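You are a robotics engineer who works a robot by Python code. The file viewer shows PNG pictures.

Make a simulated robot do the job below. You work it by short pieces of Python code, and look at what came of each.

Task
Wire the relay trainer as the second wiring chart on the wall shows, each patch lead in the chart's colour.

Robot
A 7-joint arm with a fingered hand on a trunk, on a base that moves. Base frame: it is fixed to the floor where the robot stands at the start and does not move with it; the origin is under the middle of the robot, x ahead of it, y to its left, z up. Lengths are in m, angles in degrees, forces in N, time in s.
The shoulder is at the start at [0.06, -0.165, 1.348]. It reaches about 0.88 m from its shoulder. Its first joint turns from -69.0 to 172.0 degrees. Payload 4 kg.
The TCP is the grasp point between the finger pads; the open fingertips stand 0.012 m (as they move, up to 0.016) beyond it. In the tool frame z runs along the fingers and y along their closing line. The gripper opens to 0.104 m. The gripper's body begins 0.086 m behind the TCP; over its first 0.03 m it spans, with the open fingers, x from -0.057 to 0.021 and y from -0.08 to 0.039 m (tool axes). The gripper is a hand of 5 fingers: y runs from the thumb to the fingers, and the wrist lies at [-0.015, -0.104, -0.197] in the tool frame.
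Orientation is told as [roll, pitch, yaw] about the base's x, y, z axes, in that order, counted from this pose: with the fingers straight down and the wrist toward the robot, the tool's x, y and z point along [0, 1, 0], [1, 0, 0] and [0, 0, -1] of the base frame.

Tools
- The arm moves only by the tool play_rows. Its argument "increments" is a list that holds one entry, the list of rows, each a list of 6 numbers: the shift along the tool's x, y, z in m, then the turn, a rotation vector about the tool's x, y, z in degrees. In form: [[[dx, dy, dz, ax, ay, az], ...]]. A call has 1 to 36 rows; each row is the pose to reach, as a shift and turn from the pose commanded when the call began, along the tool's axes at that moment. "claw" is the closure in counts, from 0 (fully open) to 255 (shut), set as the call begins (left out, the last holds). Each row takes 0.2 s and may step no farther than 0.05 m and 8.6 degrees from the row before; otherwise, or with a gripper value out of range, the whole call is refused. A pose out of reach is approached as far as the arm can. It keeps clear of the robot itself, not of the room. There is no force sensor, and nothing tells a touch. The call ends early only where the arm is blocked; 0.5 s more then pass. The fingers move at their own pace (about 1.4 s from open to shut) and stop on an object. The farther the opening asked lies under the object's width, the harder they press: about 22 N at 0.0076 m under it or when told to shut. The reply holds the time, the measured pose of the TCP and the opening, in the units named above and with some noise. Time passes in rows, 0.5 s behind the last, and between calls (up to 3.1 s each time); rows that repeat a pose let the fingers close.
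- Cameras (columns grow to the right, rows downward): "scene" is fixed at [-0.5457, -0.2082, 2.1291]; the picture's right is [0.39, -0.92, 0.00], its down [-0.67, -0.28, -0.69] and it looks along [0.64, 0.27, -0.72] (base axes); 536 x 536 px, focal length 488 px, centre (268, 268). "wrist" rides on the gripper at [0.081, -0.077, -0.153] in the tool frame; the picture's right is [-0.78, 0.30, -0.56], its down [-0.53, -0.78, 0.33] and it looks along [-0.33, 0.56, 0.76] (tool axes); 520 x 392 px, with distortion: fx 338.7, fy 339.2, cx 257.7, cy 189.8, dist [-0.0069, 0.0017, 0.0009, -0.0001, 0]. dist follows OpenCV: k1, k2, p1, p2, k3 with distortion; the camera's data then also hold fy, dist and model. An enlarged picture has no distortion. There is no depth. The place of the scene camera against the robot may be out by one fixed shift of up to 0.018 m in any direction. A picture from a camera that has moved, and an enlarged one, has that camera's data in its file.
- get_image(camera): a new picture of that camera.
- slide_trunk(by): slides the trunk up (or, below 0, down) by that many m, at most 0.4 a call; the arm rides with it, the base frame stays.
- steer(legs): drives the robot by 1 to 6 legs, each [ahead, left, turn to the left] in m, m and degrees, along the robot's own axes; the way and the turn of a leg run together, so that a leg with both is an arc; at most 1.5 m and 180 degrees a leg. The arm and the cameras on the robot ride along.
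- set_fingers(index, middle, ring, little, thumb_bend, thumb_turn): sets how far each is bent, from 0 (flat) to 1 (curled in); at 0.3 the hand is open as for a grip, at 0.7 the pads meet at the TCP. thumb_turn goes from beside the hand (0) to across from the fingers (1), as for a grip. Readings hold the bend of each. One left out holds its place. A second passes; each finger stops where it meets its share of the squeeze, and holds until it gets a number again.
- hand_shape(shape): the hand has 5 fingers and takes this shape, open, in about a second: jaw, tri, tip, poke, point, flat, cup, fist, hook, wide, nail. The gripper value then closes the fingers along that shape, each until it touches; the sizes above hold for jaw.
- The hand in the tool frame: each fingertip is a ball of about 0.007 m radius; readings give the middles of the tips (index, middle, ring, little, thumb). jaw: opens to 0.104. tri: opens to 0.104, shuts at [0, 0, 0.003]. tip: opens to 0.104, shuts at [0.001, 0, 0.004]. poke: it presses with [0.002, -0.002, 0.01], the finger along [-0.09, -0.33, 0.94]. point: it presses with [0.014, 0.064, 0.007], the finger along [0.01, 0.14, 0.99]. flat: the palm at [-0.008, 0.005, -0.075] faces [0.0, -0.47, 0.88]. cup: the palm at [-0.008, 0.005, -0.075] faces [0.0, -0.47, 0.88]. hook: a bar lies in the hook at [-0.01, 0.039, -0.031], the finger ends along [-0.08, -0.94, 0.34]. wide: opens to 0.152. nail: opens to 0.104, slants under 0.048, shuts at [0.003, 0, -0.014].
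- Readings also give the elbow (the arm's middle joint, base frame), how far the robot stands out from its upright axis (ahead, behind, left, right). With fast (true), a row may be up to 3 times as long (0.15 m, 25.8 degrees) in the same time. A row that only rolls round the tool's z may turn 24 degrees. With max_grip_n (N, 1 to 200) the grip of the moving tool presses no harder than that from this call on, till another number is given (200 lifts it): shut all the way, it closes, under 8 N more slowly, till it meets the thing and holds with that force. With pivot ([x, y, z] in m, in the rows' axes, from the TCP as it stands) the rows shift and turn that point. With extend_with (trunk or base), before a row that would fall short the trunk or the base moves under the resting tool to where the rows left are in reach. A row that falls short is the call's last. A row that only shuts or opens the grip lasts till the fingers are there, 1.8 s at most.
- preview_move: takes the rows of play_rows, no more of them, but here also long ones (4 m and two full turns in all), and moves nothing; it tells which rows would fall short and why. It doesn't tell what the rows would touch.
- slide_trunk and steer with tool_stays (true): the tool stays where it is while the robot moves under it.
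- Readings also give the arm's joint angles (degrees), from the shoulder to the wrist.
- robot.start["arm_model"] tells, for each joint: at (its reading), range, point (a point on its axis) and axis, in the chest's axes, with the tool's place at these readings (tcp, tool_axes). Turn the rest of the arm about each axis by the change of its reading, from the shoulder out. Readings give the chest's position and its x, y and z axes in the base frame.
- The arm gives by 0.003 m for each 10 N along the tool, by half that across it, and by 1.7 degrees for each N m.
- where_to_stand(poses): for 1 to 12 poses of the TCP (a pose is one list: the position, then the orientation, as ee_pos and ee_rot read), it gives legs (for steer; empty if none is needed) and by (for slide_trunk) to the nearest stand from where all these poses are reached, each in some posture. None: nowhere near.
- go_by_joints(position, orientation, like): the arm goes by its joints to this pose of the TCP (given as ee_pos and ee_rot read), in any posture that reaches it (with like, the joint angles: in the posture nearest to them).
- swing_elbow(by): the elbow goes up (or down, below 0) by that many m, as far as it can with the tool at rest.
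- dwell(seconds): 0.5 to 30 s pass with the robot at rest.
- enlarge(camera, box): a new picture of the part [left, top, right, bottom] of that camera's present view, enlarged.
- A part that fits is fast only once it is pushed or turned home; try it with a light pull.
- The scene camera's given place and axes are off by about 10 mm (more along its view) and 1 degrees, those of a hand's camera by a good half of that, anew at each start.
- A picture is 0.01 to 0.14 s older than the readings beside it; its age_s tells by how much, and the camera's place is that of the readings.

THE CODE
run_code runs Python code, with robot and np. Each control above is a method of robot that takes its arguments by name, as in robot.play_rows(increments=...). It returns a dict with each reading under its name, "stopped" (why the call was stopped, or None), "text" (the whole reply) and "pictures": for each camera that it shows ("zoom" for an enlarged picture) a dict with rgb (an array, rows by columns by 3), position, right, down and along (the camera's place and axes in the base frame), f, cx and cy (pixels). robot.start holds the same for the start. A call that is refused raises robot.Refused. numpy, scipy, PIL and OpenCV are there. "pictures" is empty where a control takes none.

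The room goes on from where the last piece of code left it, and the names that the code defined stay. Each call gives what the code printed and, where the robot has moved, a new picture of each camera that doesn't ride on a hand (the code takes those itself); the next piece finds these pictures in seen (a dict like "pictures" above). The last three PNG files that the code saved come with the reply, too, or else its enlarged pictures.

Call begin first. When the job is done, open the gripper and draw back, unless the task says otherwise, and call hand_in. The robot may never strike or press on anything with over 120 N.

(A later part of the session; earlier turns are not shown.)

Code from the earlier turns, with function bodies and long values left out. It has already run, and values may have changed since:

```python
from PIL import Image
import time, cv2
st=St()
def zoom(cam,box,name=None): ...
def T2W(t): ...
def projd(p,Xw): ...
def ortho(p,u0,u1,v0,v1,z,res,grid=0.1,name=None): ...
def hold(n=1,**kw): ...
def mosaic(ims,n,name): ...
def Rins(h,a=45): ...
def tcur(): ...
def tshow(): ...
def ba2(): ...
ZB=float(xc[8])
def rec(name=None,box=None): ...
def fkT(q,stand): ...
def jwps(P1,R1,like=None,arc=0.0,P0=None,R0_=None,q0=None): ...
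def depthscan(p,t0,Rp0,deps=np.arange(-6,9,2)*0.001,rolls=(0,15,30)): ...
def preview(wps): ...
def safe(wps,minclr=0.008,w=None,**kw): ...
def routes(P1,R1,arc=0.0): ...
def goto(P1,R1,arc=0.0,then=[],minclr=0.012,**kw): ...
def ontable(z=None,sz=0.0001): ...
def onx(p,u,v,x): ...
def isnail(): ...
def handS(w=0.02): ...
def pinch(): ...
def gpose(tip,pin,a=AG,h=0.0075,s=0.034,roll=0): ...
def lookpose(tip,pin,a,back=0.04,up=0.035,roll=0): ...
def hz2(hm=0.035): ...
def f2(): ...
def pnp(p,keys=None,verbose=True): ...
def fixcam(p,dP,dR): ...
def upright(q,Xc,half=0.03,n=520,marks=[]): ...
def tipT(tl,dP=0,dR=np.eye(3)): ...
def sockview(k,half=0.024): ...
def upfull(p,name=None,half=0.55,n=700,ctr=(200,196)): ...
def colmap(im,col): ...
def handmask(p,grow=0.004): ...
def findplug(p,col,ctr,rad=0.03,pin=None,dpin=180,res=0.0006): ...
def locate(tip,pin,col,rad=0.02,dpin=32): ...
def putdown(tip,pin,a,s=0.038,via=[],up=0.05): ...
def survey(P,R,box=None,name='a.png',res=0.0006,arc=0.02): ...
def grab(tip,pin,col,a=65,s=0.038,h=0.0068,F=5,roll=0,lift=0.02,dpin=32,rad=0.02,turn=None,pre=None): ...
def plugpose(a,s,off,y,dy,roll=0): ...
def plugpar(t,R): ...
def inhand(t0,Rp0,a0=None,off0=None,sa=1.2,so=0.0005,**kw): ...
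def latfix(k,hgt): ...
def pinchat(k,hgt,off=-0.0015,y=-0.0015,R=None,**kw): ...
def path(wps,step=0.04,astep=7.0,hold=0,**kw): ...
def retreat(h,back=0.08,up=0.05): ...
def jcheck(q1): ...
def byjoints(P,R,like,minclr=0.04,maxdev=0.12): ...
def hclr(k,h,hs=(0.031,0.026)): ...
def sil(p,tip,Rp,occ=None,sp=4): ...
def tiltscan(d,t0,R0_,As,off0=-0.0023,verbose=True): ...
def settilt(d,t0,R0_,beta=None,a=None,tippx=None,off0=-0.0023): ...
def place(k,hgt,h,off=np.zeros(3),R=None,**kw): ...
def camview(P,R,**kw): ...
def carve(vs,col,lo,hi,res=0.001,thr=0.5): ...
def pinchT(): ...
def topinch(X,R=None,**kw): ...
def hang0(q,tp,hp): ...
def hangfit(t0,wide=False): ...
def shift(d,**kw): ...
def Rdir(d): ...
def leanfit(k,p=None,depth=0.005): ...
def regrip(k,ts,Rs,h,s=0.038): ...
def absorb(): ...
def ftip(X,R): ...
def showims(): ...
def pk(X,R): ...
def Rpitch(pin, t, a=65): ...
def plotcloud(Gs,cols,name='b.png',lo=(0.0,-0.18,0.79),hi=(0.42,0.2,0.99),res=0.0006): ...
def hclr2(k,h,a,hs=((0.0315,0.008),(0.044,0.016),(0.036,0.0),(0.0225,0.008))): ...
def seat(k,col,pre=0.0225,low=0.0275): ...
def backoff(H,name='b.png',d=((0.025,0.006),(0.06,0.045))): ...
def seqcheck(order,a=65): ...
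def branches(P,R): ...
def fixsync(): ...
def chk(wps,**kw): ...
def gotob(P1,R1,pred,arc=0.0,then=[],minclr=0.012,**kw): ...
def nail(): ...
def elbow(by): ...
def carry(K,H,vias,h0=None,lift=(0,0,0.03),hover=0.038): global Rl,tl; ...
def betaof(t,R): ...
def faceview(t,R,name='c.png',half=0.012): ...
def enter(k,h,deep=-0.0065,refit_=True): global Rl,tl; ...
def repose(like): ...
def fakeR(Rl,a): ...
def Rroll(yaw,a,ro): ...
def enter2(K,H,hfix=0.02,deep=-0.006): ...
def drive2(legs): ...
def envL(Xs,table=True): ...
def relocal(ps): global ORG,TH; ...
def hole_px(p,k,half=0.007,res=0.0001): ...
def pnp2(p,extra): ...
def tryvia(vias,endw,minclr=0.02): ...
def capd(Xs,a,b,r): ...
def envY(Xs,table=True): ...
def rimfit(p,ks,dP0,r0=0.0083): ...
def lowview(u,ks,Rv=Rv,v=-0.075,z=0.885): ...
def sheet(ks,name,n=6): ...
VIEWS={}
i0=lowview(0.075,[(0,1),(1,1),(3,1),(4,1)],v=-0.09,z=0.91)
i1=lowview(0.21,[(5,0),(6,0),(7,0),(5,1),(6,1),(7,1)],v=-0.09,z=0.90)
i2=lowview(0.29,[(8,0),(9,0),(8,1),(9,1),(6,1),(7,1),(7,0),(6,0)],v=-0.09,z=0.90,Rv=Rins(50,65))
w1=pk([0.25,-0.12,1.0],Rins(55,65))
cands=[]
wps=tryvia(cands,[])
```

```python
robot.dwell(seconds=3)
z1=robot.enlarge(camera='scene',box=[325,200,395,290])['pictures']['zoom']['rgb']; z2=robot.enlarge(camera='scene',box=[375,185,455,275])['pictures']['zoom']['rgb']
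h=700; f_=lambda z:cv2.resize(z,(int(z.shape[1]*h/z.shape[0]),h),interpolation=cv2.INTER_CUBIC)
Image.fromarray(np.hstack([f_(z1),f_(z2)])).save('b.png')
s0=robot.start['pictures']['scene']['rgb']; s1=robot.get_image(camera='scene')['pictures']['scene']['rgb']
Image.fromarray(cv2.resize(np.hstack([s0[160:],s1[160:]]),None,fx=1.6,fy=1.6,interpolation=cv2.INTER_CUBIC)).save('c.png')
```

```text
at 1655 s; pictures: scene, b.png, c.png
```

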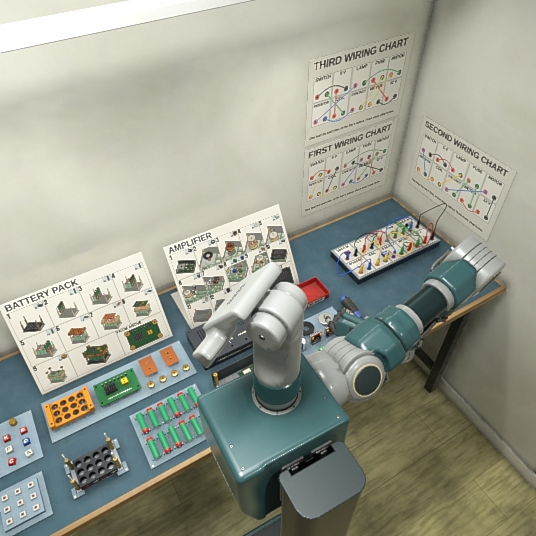

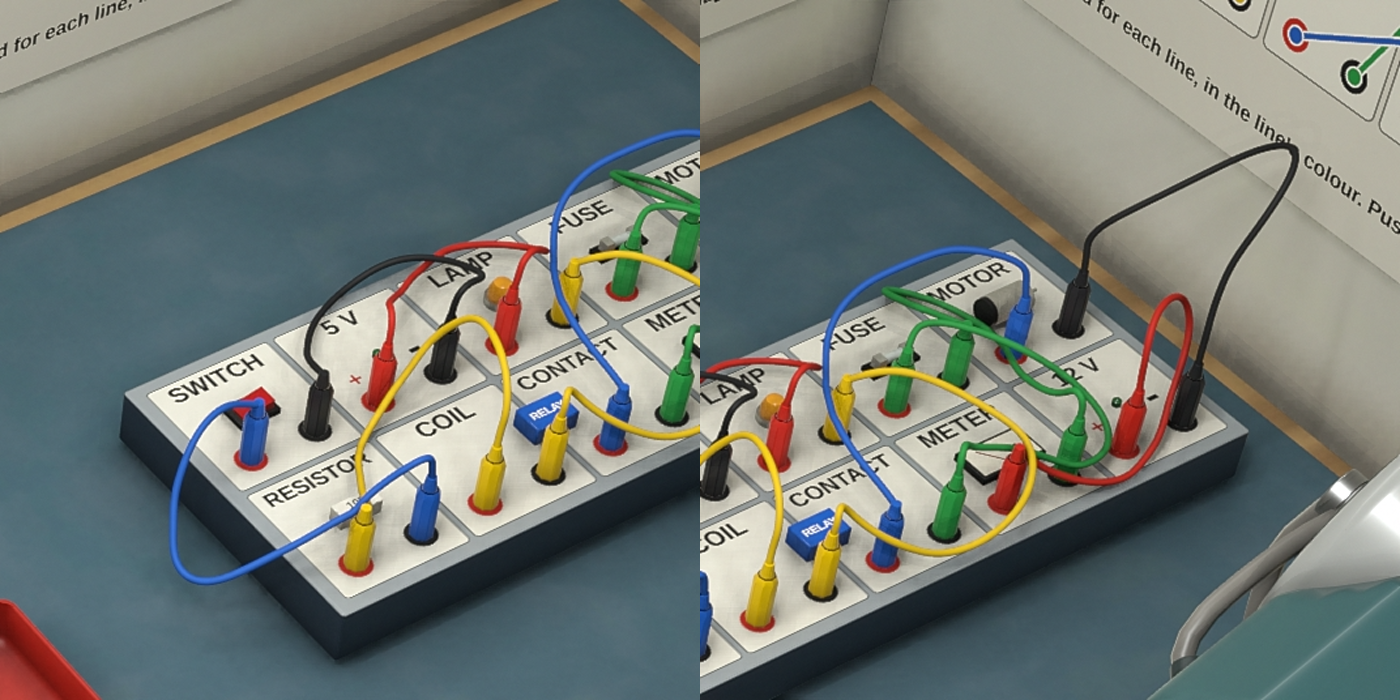

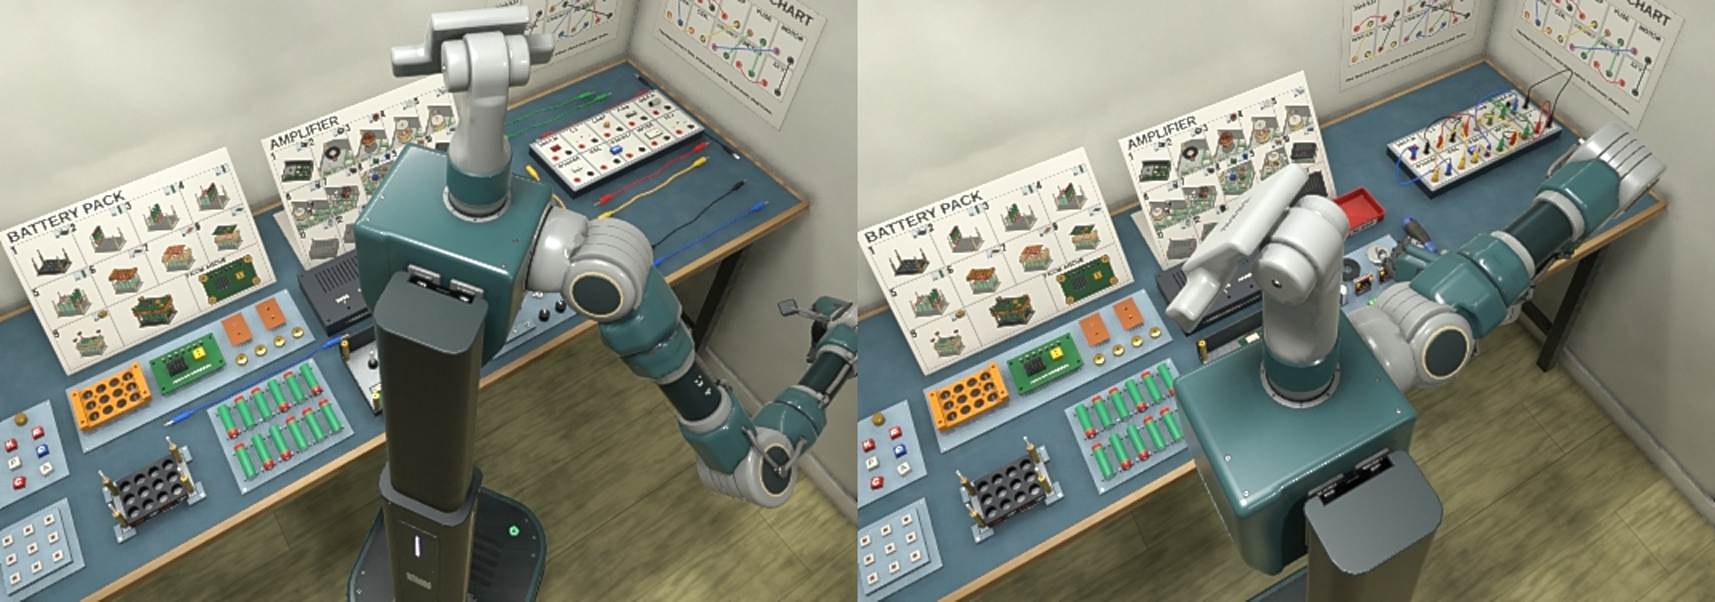

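```python
found=[]
def walk(n,v,d=0):
    if isinstance(v,dict) and 'rgb' in v and 'position' in v and 'f' in v: found.append((n,v)); return
    if d<2 and isinstance(v,(list,tuple)) and len(v)<60:
        for i,x in enumerate(v): walk(f'{n}[{i}]',x,d+1)
    if d<2 and isinstance(v,dict) and len(v)<60:
        for k_,x in v.items(): walk(f'{n}[{k_}]',x,d+1)
for n_,v_ in list(globals().items()):
    if n_ not in ('found','seen') and not n_.startswith('__'): walk(n_,v_)
SW=np.array([0.019,0.112,ZB+0.004]); L=[]
for n_,p_ in found:
    try:
        Xw=T2W([SW]); c=projd(p_,Xw)[0]; d=(Xw[0]-np.array(p_['position']))@np.array(p_['along']); h_,w_=p_['rgb'].shape[:2]
        if d>0 and 10<c[0]<w_-10 and 10<c[1]<h_-10: L.append((n_,p_,c,p_['f']/d))
    except Exception as e: pass
print([(n_,round(s)) for n_,_,_,s in L])
T_=[]
for n_,p_,c,s in L[:18]:
    r_=s*0.028; M=np.array([[130/r_,0,130-c[0]*130/r_],[0,130/r_,130-c[1]*130/r_]]); im=cv2.warpAffine(p_['rgb'],M,(260,260),flags=cv2.INTER_CUBIC); cv2.putText(im,n_,(4,16),0,0.5,(255,0,255),1); T_.append(im)
while len(T_)%6: T_.append(np.zeros((260,260,3),np.uint8))
mosaic(T_,6,'c.png')
```

```text
[('S0', 265), ('W1', 639), ('views[0]', 639), ('views[1]', 721), ('views[2]', 821), ('V[0]', 639), ('V[1]', 721), ('V[2]', 821), ('d', 6654), ('p', 1244), ('cv[0]', 1211), ('cv[1]', 1086), ('cv[2]', 957), ('cv[5]', 953), ('cv[6]', 863), ('cv[7]', 967), ('cv[8]', 954), ('cv[9]', 1672), ('cv[10]', 1076), ('Vc[0]', 658), ('Vc[1]', 745), ('Vc[2]', 858), ('cc[0]', 1296), ('cc[1]', 1152), ('cc[2]', 1007), ('cc[5]', 1002), ('cc[6]', 900), ('cc[7]', 1013), ('cc[8]', 1002), ('cc[9]', 1845), ('cc[10]', 1140), ('pz', 3062), ('s', 265), ('pa', 1067), ('pb', 1162), ('vs[1]', 602), ('vs[2]', 604), ('pp', 760), ('v2[0]', 497), ('ob[0][0]', 1090), ('ob[1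][0]', 1090), ('ob[2][0]', 1090), ('ob[3][0]', 1090)]
at 1655 s; pictures: c.png
```

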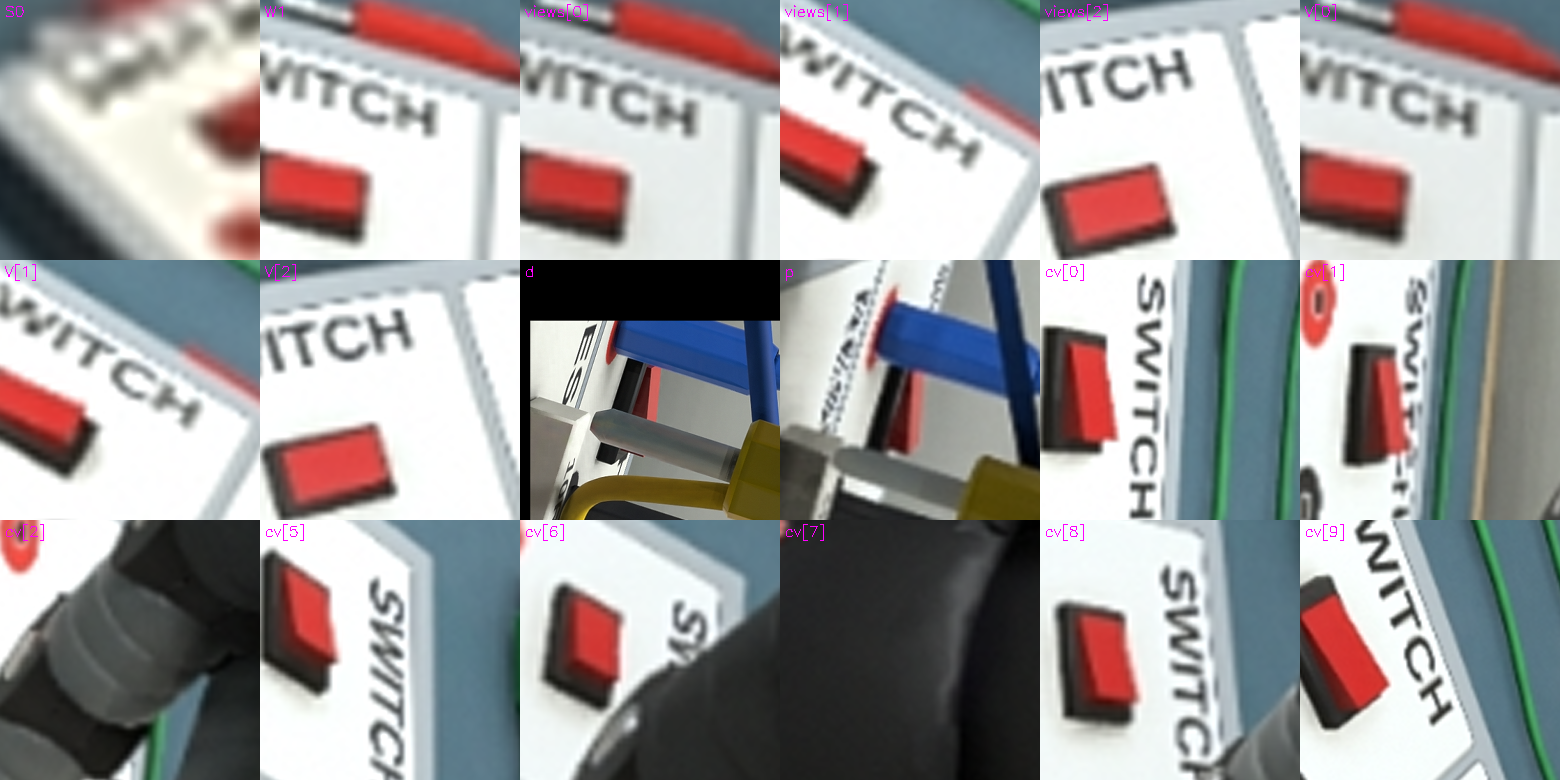

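```python
r=robot.hand_shape(shape='jaw'); print(r['text'][:600])
```

```text
t: 1658.0
ee_pos: [0.3481, -0.0584, 0.9879]
ee_rot: [-64.9, -0.3, 108.9]
grip_width: 0.1006
shape: jaw
bend: [0.31, 0.34, 0.33, 0.41, 0.3, 0.97]
fingertips: [[0.0058, 0.0575, 0.0029], [-0.0107, 0.0535, 0.0044], [-0.0272, 0.0551, 0.0005], [-0.0435, 0.0481, -0.015], [0.0003, -0.0584, 0.0027]]
joint angles: [-28.4, 105.8, -47.8, 122.0, -74.7, -61.1, 84.2]
elbow: [0.2545, -0.3067, 1.3936]
trunk travel left (down, up): [-0.822, 0.088]
robot x, y, heading: [-0.2032, -0.0918, 52.4]
stands out: [0.415, 0.24, 0.24, 0.57]
chest position: [-0.1992, -0.0927, 1.3272]
chest axes: [[0.6109, 0.7917, -0.0008],
at 1658 s; pictures: scene
```

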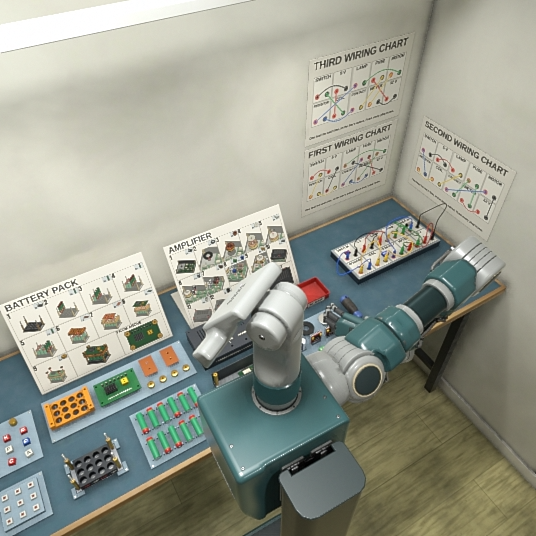

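Request:
hand_in()

```text
Handed in.
```

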